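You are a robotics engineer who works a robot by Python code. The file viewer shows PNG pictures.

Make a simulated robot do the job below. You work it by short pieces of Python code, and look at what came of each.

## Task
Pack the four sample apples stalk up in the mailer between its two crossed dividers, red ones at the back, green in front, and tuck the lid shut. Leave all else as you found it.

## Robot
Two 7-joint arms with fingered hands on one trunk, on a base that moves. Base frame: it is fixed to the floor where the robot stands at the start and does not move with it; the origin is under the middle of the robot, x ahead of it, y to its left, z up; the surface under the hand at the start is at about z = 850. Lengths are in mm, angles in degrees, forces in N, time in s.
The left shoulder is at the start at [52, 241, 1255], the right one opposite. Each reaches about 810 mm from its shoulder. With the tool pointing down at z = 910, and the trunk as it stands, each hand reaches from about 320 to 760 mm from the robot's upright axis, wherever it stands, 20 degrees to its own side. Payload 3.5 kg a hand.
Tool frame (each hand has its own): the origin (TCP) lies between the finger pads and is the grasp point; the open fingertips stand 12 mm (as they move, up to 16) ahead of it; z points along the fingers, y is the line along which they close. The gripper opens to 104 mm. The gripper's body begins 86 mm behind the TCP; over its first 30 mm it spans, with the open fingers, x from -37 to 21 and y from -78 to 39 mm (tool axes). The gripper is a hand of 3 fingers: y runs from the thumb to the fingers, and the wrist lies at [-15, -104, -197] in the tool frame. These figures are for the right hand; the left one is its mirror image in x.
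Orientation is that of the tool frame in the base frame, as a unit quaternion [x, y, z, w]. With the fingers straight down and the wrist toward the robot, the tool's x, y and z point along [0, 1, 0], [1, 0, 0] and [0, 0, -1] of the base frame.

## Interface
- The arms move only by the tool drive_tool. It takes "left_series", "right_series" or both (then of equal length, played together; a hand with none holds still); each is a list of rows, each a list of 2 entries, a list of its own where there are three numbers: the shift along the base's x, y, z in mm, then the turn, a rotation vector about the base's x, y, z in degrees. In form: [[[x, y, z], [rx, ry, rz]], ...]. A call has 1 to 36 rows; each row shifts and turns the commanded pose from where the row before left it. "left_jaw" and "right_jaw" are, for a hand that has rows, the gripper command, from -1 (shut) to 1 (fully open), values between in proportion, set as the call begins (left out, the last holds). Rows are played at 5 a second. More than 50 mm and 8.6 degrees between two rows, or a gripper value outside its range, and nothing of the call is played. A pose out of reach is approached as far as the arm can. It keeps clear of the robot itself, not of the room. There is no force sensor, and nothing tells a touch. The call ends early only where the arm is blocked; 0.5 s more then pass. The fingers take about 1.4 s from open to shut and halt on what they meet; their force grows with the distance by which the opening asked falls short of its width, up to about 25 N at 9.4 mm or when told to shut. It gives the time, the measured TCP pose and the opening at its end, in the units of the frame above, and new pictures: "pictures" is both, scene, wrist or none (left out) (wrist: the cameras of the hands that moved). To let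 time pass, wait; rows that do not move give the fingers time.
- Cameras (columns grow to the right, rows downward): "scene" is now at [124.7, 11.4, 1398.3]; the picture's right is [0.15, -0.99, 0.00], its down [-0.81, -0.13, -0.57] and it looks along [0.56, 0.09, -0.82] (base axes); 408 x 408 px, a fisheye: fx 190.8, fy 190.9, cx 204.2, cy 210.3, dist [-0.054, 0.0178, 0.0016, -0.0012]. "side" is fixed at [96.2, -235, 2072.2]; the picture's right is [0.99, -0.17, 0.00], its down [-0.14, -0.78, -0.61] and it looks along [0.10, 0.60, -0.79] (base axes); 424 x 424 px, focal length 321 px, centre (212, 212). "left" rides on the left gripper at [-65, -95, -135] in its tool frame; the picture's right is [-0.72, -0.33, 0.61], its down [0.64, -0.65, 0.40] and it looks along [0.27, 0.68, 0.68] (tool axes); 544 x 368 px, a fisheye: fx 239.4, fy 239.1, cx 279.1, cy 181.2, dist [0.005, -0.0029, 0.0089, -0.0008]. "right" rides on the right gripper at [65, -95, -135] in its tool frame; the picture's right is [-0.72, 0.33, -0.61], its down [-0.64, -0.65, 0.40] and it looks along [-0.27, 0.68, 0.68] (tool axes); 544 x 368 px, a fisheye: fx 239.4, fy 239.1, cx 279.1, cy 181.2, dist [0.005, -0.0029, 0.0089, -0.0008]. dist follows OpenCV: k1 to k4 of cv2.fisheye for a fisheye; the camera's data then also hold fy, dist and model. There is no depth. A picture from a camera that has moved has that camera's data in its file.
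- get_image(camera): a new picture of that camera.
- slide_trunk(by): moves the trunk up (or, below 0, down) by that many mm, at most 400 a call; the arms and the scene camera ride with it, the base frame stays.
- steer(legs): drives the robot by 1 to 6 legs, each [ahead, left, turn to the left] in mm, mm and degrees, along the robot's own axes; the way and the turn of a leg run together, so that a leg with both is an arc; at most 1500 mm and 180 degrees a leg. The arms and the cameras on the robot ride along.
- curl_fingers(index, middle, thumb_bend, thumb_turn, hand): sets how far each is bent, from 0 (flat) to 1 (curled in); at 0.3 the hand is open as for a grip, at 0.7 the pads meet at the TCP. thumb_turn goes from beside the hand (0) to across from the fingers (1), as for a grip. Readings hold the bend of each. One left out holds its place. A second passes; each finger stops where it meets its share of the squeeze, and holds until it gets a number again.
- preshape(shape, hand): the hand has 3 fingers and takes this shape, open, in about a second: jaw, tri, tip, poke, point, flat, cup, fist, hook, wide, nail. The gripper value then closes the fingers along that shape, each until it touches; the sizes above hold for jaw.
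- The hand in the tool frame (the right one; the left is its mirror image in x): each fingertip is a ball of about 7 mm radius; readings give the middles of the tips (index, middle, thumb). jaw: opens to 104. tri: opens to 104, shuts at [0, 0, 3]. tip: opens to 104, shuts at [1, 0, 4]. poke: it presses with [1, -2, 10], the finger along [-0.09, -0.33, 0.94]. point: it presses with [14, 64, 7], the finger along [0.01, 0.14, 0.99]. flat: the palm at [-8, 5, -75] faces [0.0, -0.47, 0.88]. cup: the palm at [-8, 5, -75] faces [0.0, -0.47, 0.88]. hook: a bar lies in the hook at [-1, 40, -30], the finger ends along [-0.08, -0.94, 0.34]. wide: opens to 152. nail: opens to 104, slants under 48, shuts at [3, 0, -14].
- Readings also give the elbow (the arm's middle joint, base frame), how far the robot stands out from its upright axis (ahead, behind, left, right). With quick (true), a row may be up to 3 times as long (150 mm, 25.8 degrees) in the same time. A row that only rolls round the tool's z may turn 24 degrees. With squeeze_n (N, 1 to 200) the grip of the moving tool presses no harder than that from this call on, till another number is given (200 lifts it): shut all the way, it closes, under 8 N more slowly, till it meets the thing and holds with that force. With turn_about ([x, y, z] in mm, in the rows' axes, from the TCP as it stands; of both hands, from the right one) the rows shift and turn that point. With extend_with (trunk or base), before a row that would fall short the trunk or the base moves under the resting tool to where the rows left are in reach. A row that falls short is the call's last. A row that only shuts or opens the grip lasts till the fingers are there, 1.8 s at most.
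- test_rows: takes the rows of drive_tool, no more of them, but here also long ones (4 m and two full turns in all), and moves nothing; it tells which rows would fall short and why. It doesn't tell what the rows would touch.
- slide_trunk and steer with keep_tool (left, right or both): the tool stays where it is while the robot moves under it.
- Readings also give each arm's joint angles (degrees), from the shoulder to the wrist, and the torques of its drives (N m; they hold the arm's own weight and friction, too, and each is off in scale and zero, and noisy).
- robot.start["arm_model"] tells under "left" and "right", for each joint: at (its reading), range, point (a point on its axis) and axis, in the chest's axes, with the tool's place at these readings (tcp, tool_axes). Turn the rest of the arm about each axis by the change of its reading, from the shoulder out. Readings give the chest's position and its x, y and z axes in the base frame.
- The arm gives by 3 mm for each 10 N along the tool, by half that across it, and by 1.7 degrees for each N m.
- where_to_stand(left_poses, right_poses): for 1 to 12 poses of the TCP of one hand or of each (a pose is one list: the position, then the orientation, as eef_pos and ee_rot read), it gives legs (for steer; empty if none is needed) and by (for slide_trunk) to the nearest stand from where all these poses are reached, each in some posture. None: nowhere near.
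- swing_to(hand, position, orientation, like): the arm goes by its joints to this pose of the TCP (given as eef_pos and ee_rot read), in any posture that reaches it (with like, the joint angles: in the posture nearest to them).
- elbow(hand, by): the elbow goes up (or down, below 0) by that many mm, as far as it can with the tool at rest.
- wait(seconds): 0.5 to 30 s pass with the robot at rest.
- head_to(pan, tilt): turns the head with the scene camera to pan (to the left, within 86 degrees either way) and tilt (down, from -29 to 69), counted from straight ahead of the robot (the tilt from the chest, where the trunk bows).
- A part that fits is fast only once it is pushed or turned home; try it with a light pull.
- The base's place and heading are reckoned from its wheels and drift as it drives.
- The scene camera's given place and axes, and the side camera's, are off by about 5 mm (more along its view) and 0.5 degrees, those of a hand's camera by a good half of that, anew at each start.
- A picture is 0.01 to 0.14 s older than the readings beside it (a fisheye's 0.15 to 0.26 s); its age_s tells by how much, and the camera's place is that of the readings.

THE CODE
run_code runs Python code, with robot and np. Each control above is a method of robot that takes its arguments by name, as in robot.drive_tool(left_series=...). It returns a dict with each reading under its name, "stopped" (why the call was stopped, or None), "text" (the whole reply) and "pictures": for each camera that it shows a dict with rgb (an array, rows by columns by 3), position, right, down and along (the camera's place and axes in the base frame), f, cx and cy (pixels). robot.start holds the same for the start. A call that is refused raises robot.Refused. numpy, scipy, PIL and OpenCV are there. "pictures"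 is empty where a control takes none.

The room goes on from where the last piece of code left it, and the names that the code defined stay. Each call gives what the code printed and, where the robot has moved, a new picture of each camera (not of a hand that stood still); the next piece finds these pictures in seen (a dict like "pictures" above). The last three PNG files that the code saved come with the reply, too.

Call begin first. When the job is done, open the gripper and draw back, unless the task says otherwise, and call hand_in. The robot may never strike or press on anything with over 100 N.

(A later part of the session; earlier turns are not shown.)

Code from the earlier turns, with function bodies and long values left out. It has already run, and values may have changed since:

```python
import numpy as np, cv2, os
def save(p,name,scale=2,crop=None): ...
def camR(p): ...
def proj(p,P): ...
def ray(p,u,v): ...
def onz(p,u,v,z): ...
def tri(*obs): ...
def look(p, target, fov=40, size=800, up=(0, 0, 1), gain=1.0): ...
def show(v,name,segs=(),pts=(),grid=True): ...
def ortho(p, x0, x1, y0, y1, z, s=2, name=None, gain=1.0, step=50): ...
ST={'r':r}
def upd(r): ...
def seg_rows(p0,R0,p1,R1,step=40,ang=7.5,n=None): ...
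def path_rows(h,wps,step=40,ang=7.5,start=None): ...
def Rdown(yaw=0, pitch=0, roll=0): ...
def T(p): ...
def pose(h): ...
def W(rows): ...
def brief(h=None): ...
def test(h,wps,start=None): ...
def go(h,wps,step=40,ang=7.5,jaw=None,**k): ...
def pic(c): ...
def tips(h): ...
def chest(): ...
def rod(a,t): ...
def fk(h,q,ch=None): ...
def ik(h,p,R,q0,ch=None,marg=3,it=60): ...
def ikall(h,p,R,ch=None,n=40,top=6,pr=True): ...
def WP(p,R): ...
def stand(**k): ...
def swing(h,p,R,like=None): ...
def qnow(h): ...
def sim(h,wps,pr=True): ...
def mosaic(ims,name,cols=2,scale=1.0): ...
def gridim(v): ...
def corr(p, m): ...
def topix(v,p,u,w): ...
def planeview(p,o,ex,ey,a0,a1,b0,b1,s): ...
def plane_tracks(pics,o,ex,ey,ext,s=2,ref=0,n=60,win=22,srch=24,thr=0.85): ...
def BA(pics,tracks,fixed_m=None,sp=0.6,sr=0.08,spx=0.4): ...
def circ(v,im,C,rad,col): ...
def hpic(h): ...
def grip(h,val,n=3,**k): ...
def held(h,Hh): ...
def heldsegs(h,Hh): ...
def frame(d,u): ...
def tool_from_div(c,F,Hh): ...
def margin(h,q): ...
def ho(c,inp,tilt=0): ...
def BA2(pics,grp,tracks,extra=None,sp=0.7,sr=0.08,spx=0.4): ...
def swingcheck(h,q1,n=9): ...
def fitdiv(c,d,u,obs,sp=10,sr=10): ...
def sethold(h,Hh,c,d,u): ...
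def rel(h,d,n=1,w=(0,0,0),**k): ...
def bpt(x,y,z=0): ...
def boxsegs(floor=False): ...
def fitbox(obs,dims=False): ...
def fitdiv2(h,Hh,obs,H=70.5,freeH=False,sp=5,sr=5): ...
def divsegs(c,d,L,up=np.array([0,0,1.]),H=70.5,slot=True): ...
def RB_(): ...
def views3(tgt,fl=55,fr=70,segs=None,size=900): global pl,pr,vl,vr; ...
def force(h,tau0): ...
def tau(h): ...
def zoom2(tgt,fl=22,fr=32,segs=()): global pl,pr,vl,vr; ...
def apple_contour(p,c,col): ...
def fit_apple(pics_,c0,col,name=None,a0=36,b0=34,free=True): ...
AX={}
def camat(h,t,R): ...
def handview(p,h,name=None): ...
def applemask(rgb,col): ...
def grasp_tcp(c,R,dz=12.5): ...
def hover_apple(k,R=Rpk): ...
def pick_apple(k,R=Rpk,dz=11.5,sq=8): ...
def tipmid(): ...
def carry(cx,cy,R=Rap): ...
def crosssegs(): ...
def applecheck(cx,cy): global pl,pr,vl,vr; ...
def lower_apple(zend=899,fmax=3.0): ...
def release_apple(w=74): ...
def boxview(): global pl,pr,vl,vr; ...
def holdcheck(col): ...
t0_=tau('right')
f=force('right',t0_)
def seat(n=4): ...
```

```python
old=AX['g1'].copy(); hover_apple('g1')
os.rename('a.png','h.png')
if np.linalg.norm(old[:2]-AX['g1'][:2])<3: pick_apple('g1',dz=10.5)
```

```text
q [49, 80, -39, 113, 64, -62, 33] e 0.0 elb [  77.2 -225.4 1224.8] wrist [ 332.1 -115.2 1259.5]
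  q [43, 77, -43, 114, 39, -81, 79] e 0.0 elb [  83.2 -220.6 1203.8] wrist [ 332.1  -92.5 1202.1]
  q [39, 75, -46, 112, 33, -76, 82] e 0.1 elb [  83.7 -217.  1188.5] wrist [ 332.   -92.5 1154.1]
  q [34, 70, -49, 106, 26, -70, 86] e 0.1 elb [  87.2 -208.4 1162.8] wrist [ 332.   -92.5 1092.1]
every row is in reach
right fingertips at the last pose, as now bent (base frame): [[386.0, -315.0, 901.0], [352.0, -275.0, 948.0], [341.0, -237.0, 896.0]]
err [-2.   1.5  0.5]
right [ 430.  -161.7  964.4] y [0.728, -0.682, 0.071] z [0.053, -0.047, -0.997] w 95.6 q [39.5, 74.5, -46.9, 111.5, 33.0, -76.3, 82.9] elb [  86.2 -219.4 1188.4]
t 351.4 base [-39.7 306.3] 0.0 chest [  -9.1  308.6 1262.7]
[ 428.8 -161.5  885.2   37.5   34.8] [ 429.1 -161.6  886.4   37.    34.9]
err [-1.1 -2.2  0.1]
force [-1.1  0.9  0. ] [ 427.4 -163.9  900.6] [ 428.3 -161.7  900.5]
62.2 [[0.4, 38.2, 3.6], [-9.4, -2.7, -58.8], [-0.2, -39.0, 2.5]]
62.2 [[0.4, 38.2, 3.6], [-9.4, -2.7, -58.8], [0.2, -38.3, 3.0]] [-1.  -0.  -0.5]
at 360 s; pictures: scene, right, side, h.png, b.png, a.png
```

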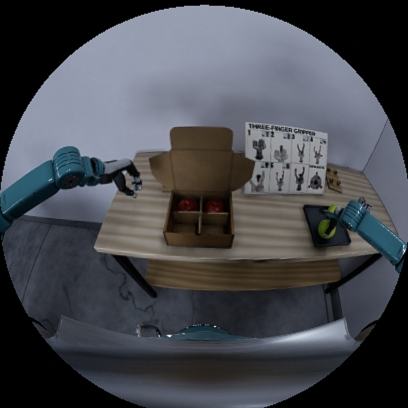

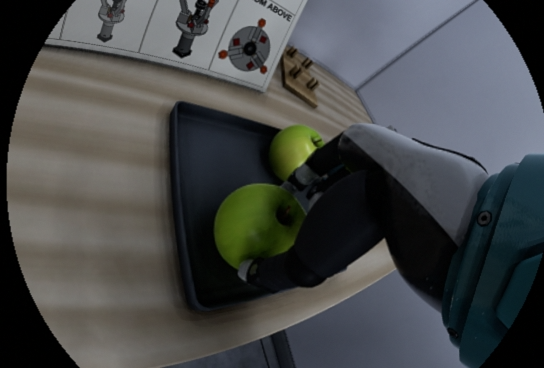

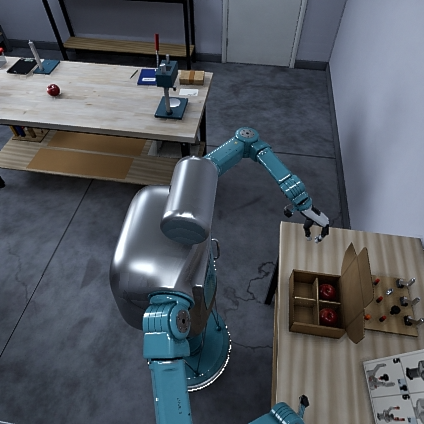

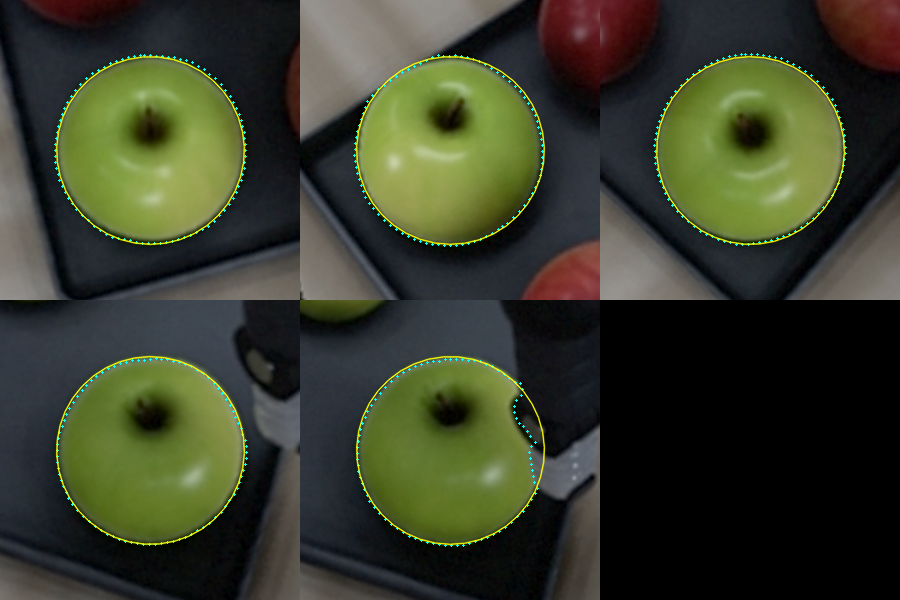

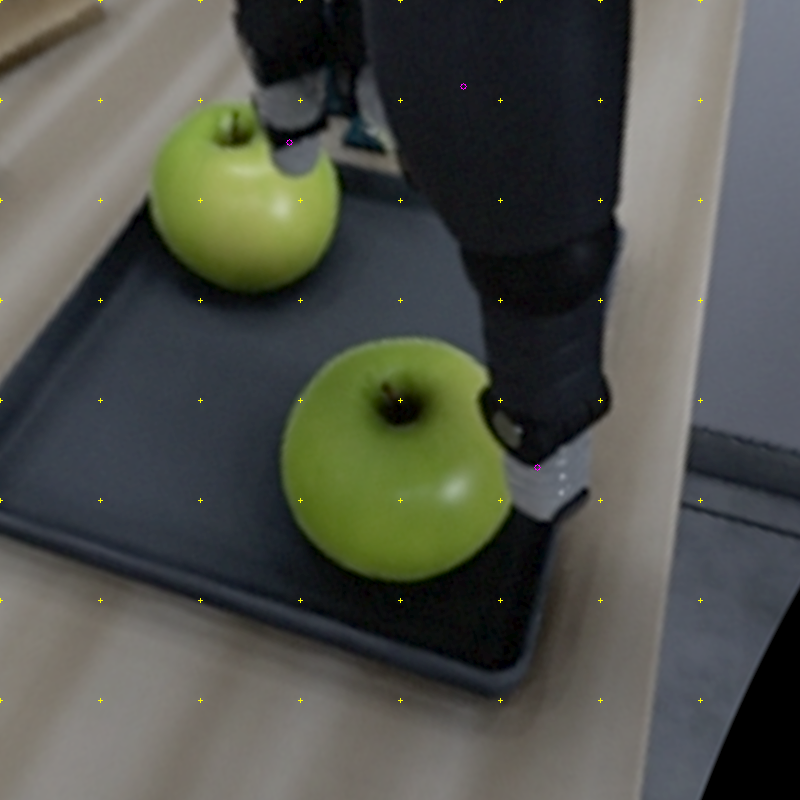

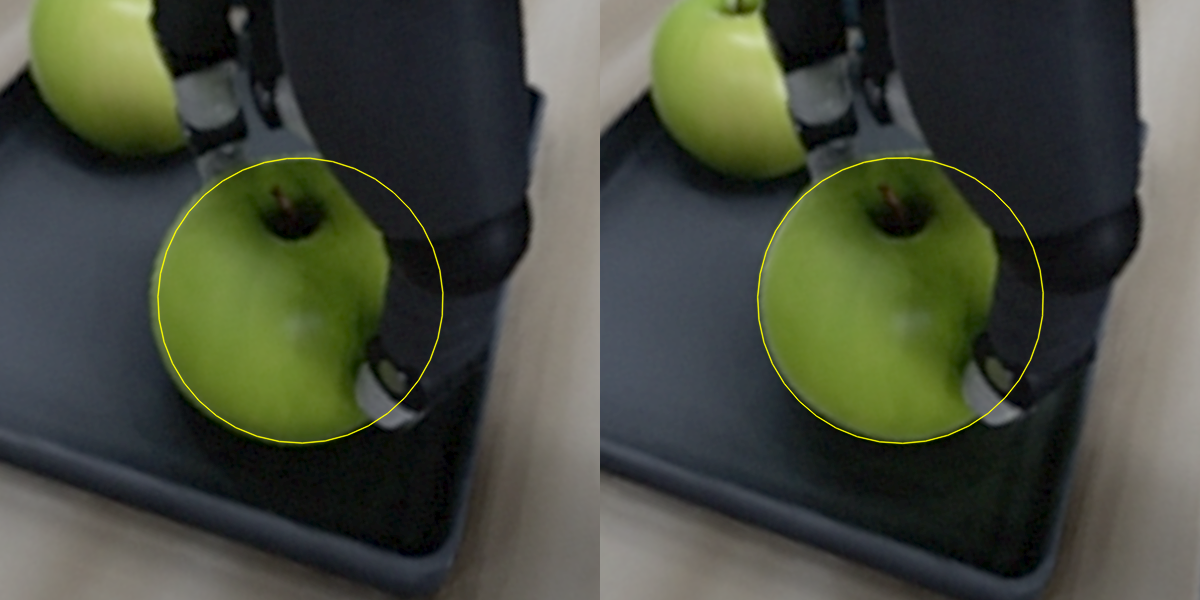

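```python
carry(-43,49.5)
```

```text
every row is in reach
right fingertips at the last pose, as now bent (base frame): [[567.0, 245.0, 995.0], [532.0, 215.0, 1054.0], [501.0, 207.0, 991.0]]
right [445.2 372.  997.1] y [0.686, 0.725, 0.072] z [0.049, 0.052, -0.997] w 61.5 q [63.8, 13.2, -65.7, 97.7, 42.3, -71.0, 26.8] elb [ 273.4   24.1 1113.1]
t 367.7 base [-39.7 306.3] 0.0 chest [  -8.4  308.  1260.2]
[[0.4, 38.2, 3.6], [-9.4, -2.7, -58.8], [0.2, -38.3, 3.0]] [445.3 370.4   0. ]
at 368 s; pictures: scene, right, side, a.png
```

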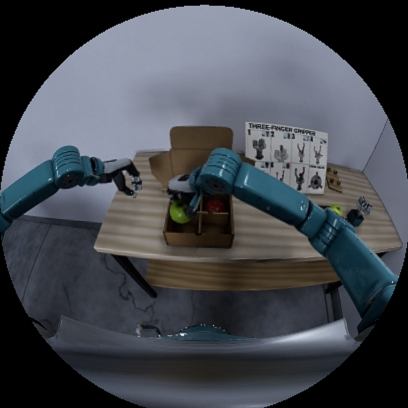

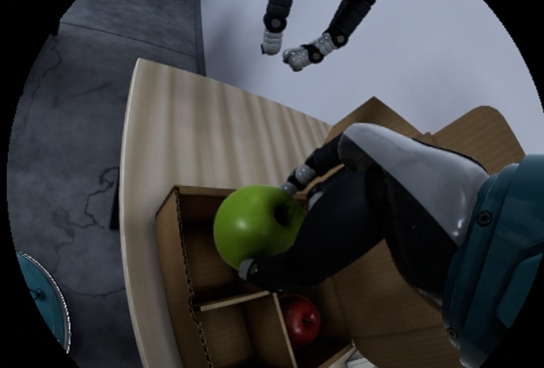

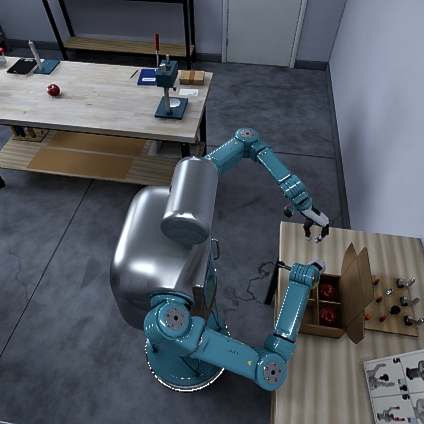

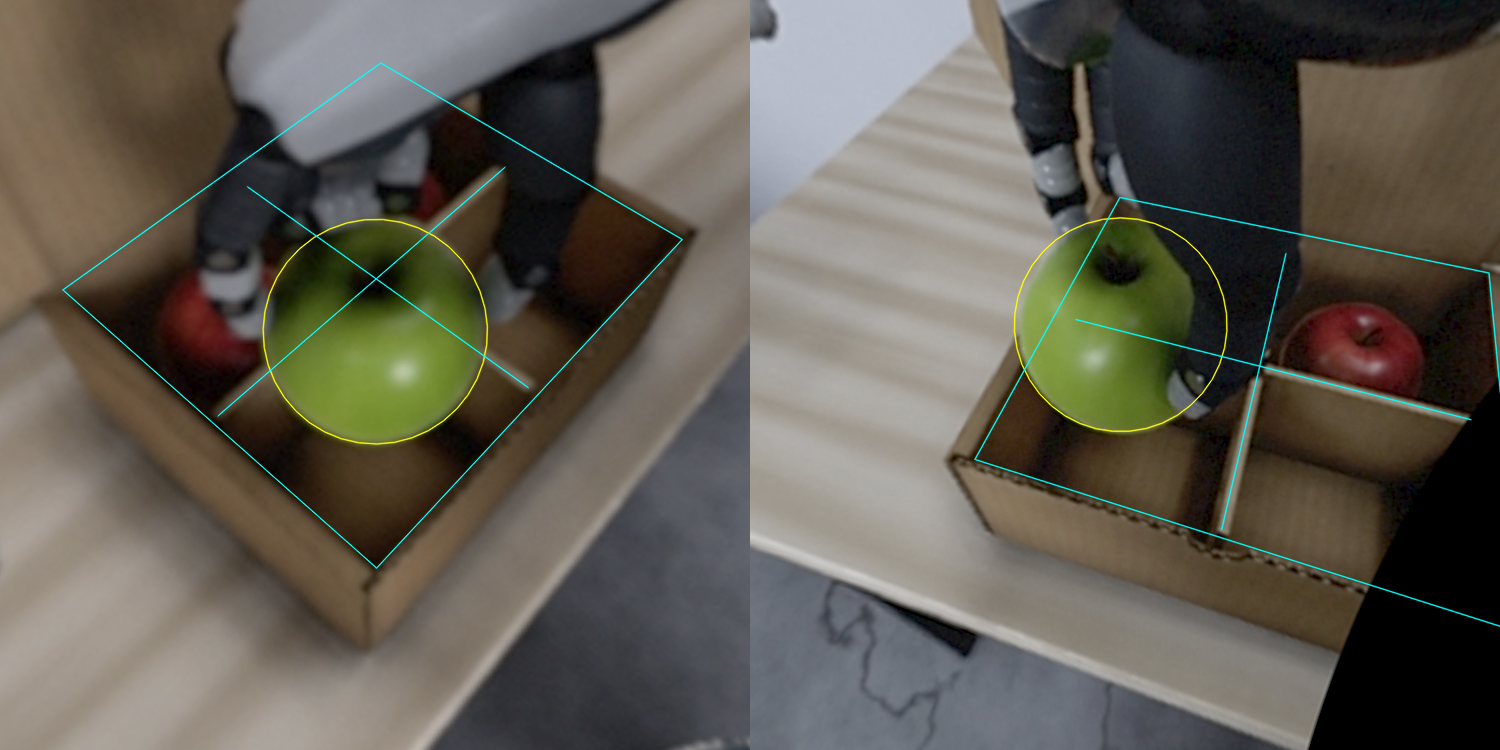

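```python
def place_apple(w=75):
    global t0_
    while pose('right')[0][2]>910:
        z=pose('right')[0][2]; st=15 if z>965 else min(7,max(2,z-908.5))
        t1=tau('right'); rel('right',[0,0,-st],max(1,int(st/3))); upd(robot.wait(seconds=0.5)); f=force('right',t1); print(pose('right')[0],f)
        if f[2]>3 or np.hypot(f[0],f[1])>4: applecheck(0,0); return
    t0_=tau('right')
    if seat(9): print('z',pose('right')[0][2]); release_apple(w)
    else: applecheck(0,0)
rel('right',[0,-1,0],1); place_apple()
```

```text
[446.1 369.8 982.1] [-0.4 -0.4  0.5]
[447.2 369.1 966.4] [ 0.4  1.1 -0.2]
[446.7 370.  949.4] [-0.4 -1.3  0.2]
[446.7 369.9 944.3] [ 0.7  1.9 -1.3]
[447.2 371.  936.8] [ 0.9  0.4 -0.7]
[445.6 371.8 928.9] [ 0.2 -0.4  0.9]
[447.1 370.9 922.8] [ 0.1 -0.4 -0.1]
[446.  369.4 916.7] [-0.3  0.3 -0.1]
[446.3 369.3 909.8] [-0.6 -1.2  1.6]
[447.2 368.5 907.6] [ 1.5  1.5 -1.7]
[446.6 369.7 905. ] [ 1.4  1.3 -2.2]
[447.3 370.  904.5] [ 0.8  0.8 -1.6]
[446.3 370.6 903.2] [ 2.   1.2 -2.2]
[446.9 370.  902.1] [ 1.8  1.5 -0.7]
[446.3 371.1 901.5] [ 0.7 -0.3  2.8]
z 901.5
77.0 [[0.3, 43.8, 3.8], [-10.0, -4.4, -47.0], [-0.4, -44.7, 2.6]]
[-1.6 -2.4  1.6]
err [ 0.   0.1 -2.7]
at 396 s; pictures: scene, right, side, a.png
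```

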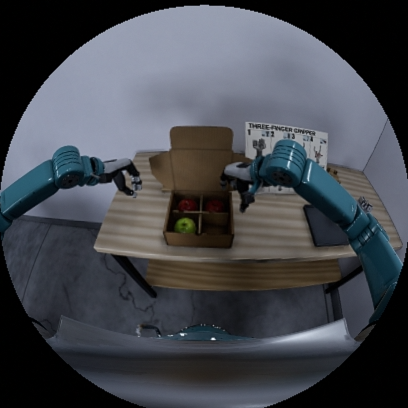

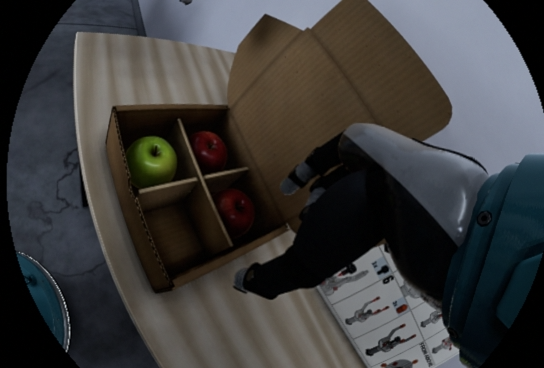

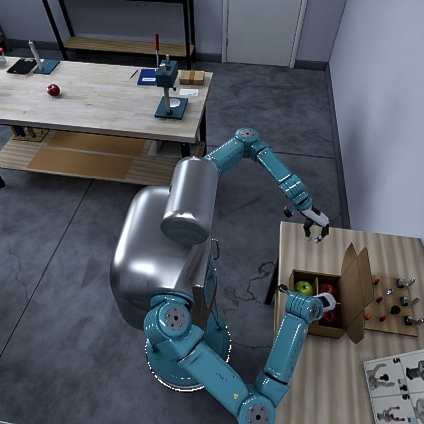

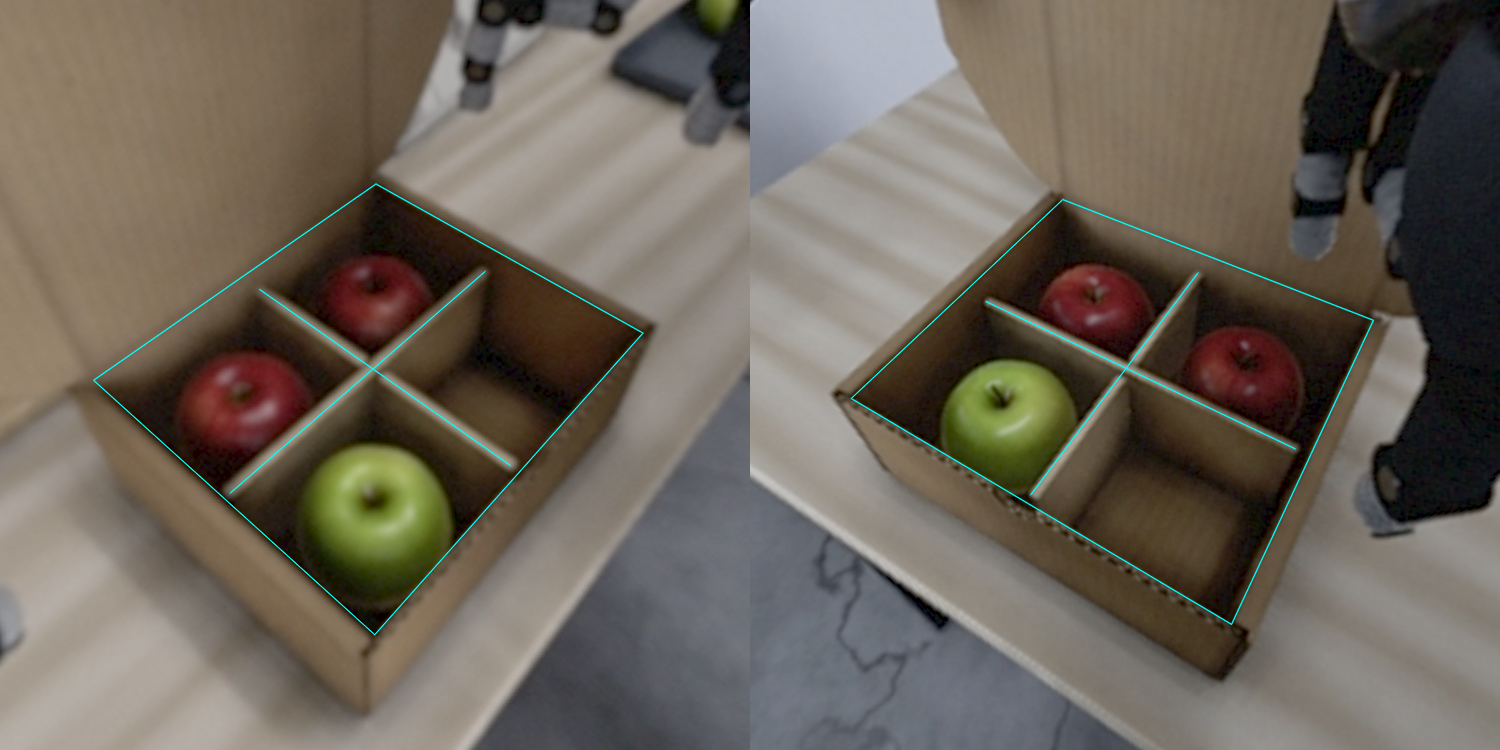

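```python
old=AX['g2'].copy(); hover_apple('g2'); os.remove('b.png')
os.rename('a.png','h.png')
if np.linalg.norm(old[:2]-AX['g2'][:2])<3: pick_apple('g2',dz=10.5)
```

```text
q [50, 80, -40, 113, 64, -62, 33] e 0.0 elb [  77.6 -226.3 1224.5] wrist [ 332.1 -115.2 1259.5]
  q [56, 63, -43, 77, 40, -70, 53] e 0.0 elb [ 144.8 -192.6 1178. ] wrist [ 423.7 -191.8 1202. ]
  q [52, 61, -44, 74, 37, -64, 55] e 0.1 elb [ 143.9 -187.5 1162. ] wrist [ 423.7 -191.8 1154.1]
  q [47, 57, -46, 68, 34, -56, 58] e 0.1 elb [ 148.2 -175.3 1139. ] wrist [ 423.6 -191.8 1092.1]
every row is in reach
right fingertips at the last pose, as now bent (base frame): [[445.0, -439.0, 904.0], [411.0, -399.0, 951.0], [400.0, -362.0, 898.0]]
err [0.3 0.1 2.1]
err [ 0.4 -1.8 -1.2]
right [ 520.6 -262.9  963.6] y [0.731, -0.68, 0.066] z [0.047, -0.046, -0.998] w 90.6 q [51.5, 61.0, -43.8, 73.3, 37.2, -63.9, 54.7] elb [ 147.2 -187.  1163.2]
t 401.3 base [-39.7 306.3] 0.0 chest [  -8.7  307.5 1260.8]
[ 521.5 -261.2  885.    37.4   34.8] [ 520.7 -260.9  887.3   36.6   33.8]
err [-0.6  2.1 -2.4]
force [-1.8  1.2  2. ] [ 520.2 -259.3  898.3] [ 521.  -261.4  900.5]
66.5 [[0.3, 38.3, 4.2], [-8.4, -2.6, -58.2], [0.2, -41.2, 3.6]]
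66.5 [[0.3, 38.3, 4.2], [-9.1, -1.7, -58.4], [0.2, -41.2, 3.6]] [-2.3  0.2  0.5]
at 410 s; pictures: scene, right, side, h.png, a.png
```

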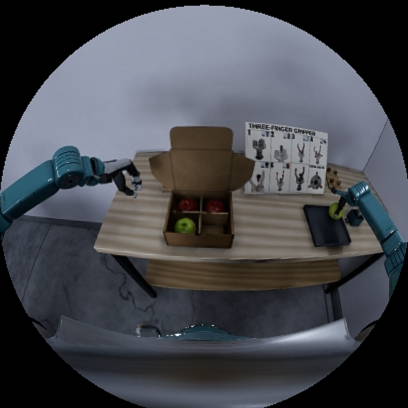

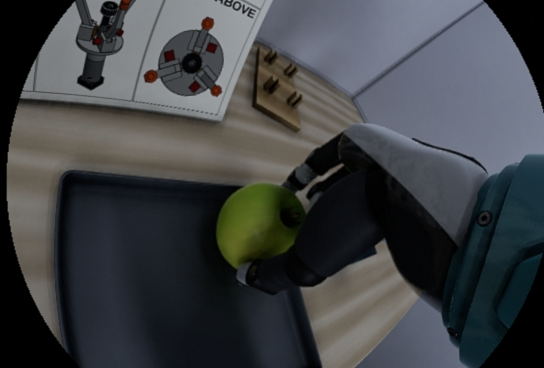

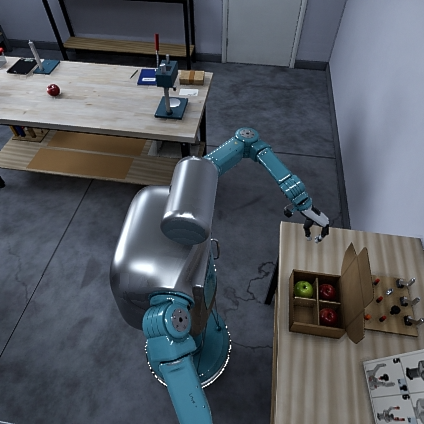

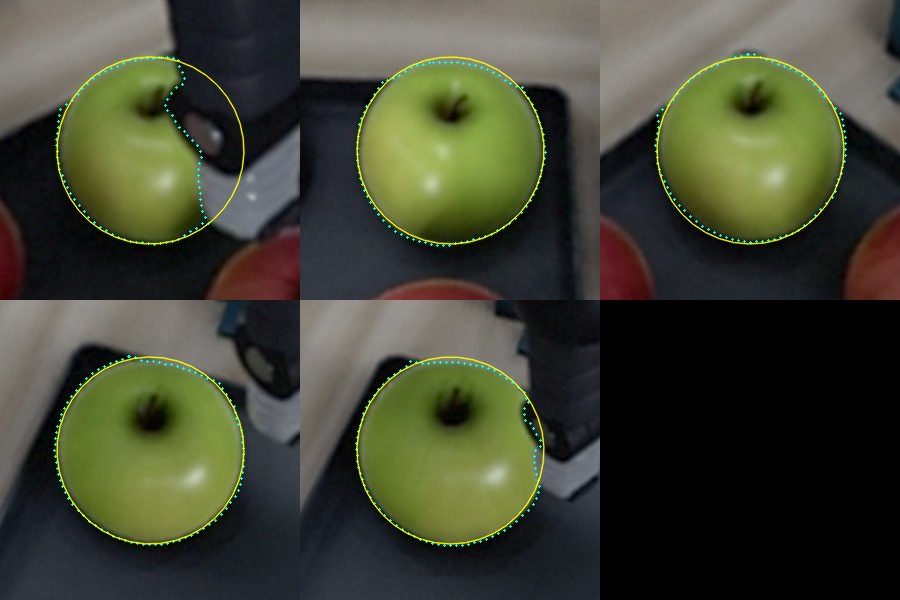

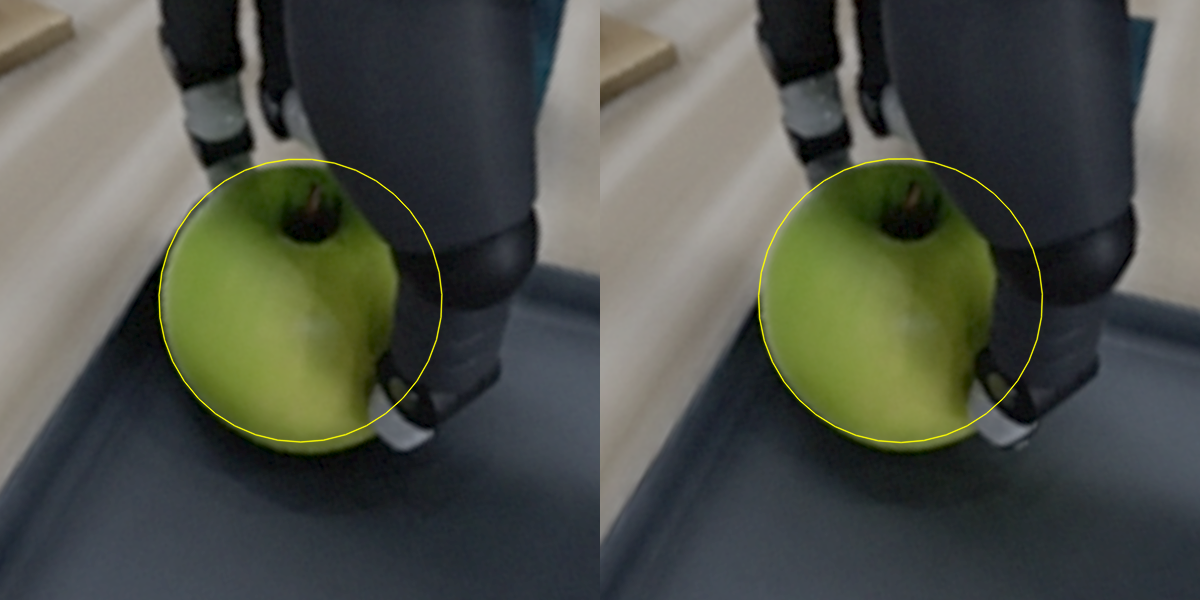

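```python
carry(-43,-48.5)
```

```text
every row is in reach
right fingertips at the last pose, as now bent (base frame): [[537.0, 154.0, 994.0], [502.0, 123.0, 1054.0], [467.0, 114.0, 989.0]]
err [-1.8  1.3  1.4]
right [440.6 274.7 996. ] y [0.687, 0.723, 0.074] z [0.052, 0.053, -0.997] w 66.3 q [59.9, 30.0, -60.8, 109.3, 49.1, -69.1, 21.3] elb [ 244.2  -59.1 1111.8]
t 417.2 base [-39.7 306.3] 0.0 chest [  -9.1  308.  1259.9]
[[0.3, 38.3, 4.2], [-9.1, -1.7, -58.4], [-0.2, -39.8, 3.0]] [442.2 273.5   0. ]
at 417 s; pictures: scene, right, side, a.png
```

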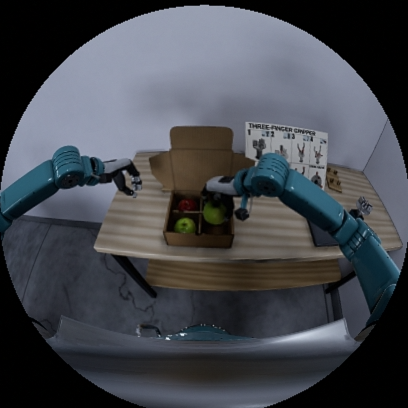

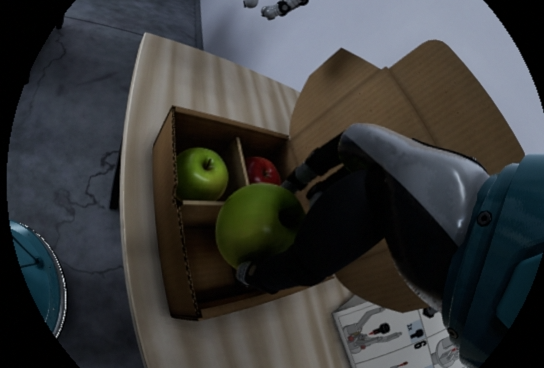

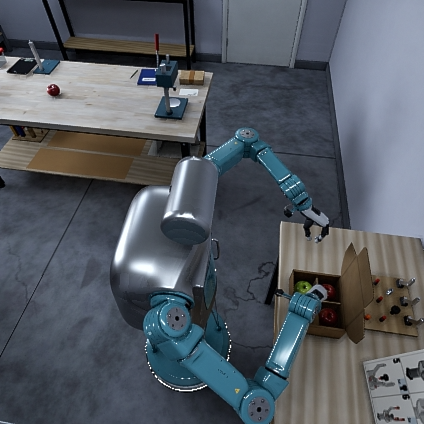

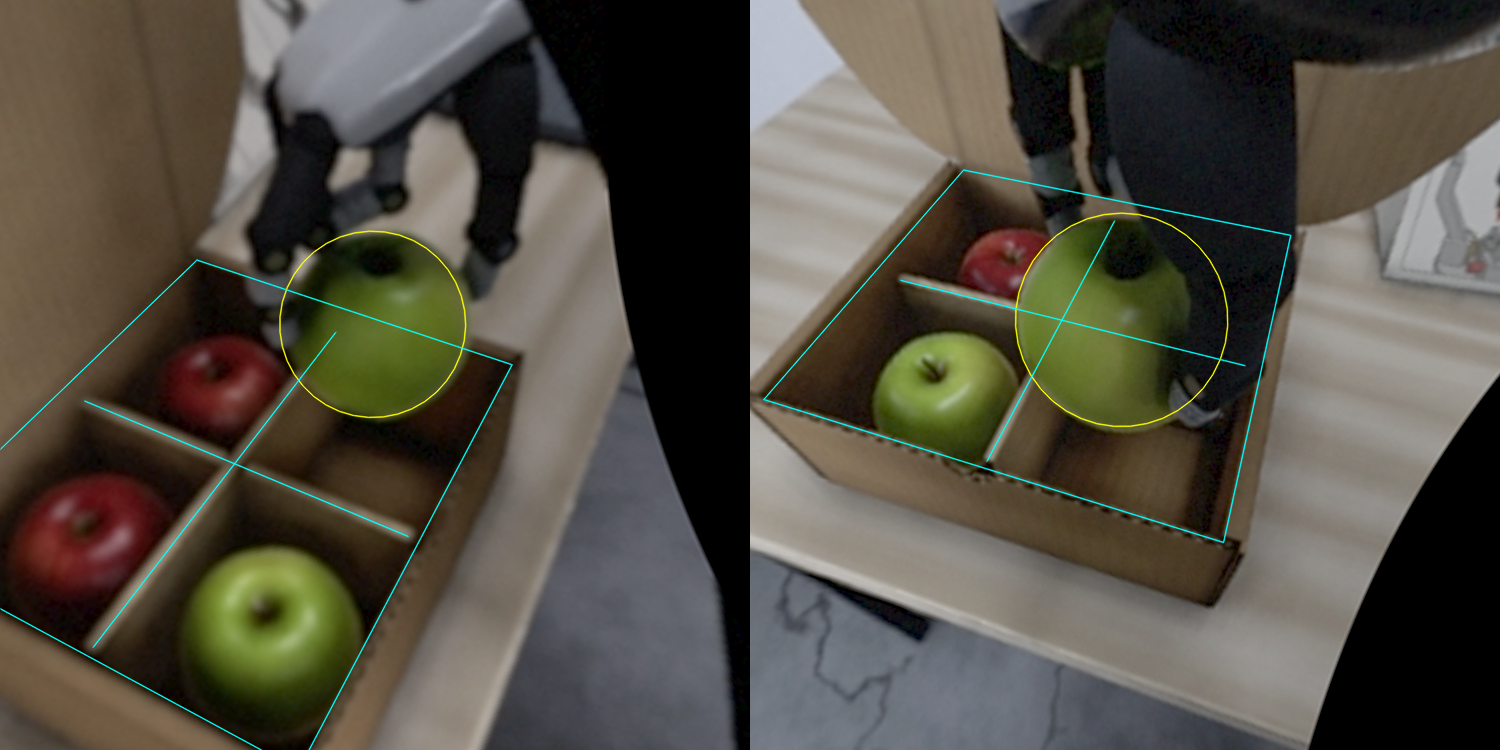

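```python
rel('right',[1.5,-1,0],1); place_apple(76)
```

```text
[443.4 271.3 979.7] [ 0.7  0.8 -0.7]
[443.4 272.  965.1] [ 0.9 -0.6  0.2]
[444.8 273.5 949.4] [-0.1 -0.3 -0. ]
[444.5 273.1 943.4] [-0.9 -1.   0.8]
[444.6 271.6 935.5] [ 0.9  0.8 -0.7]
[443.1 271.2 929.2] [ 0.9  1.  -0.5]
[444.4 273.  922.4] [-0.4 -1.3  0.7]
[444.8 271.8 915.9] [ 1.2  1.  -1.7]
[442.9 273.1 908.2] [-1.2 -1.3  2.4]
[444.1 274.4 905.5] [ 1.1  1.1 -2. ]
[443.7 273.  905.6] [ 0.9  1.1 -1.5]
[444.4 273.5 904.1] [ 1.7  1.4 -1.8]
[443.1 272.2 901.8] [ 0.7  0.7 -1.2]
[444.8 273.2 901.1] [ 0.6  0.7 -1.2]
[444.5 273.  900. ] [0.6 0.4 0.4]
[444.5 273.  899.7] [-0.1  0.7  1.6]
[444.3 273.7 898.1] [-0.2  0.2  4.3]
z 898.1
77.1 [[-0.1, 44.7, 3.4], [-9.1, -3.3, -47.8], [0.6, -46.2, 2.8]]
[-0.9 -0.3  0. ]
at 447 s; pictures: scene, right, side, a.png
```

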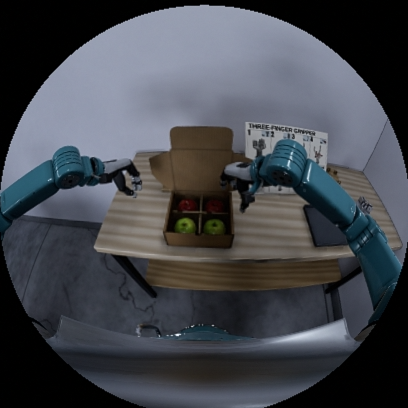

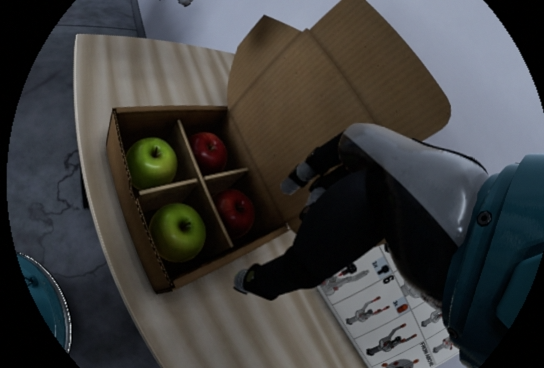

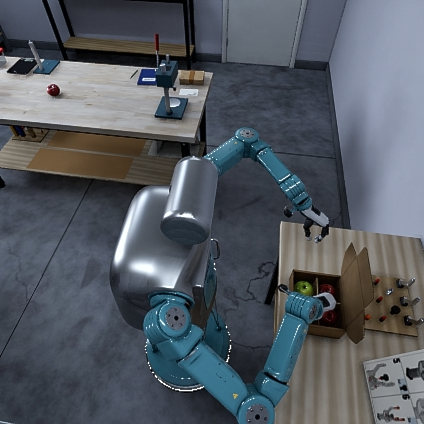

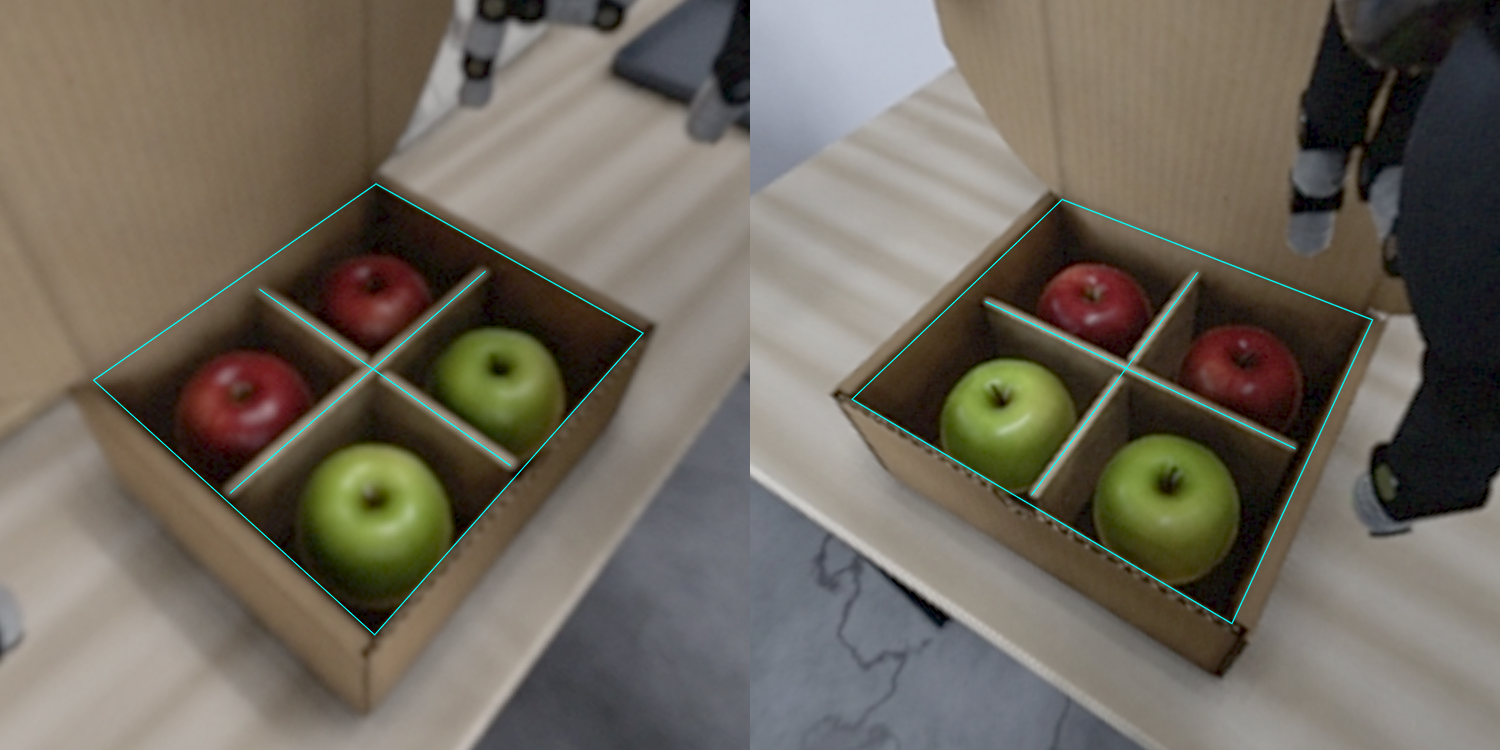

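```python
wr=[([440,130,1080],Rdown(25,20))]; wl=[([440,520,1080],Rdown(-25,20))]
t1=test('right',wr); t2=test('left',wl)
go('right',wr); go('left',wl); upd(robot.wait(seconds=0.5)); brief()
pl=hpic('left'); pr=hpic('right'); ps=pic('scene')
LV=[look(p,bpt(80,0,120),fov=f_,size=1100,gain=1.6) for p,f_ in ((pl,72),(pr,72),(ps,50))]
for v,n in zip(LV,'abc'): show(v,n+'.png')
```

```text
every row is in reach
right fingertips at the last pose, as now bent (base frame): [[503.0, 4.0, 1090.0], [442.0, -14.0, 1123.0], [418.0, -9.0, 1060.0]]
every row is in reach
left fingertips at the last pose, as now bent (base frame): [[578.0, 358.0, 1078.0], [589.0, 370.0, 1078.0], [564.0, 378.0, 1070.0]]
err [-1.6 -1.6 -0.8]
err [ 0.6  0.6 -2.9]
left [ 440.7  520.6 1077. ] y [0.85, -0.401, 0.341] z [0.307, -0.148, -0.94] w 10.1 q [82.0, 72.3, -82.6, 130.9, 42.9, -44.2, 51.4] elb [ 126.   828.4 1236.9]
right [ 439.5  129.6 1079. ] y [0.85, 0.399, 0.343] z [0.311, 0.146, -0.939] w 77.1 q [49.6, 58.8, -44.6, 132.5, 41.2, -62.0, 41.0] elb [ 148.9 -179.4 1153.2]
t 449.7 base [-39.7 306.3] 0.0 chest [  -9.   307.9 1260.4]
at 450 s; pictures: scene, right, left, side, a.png, b.png, c.png
```

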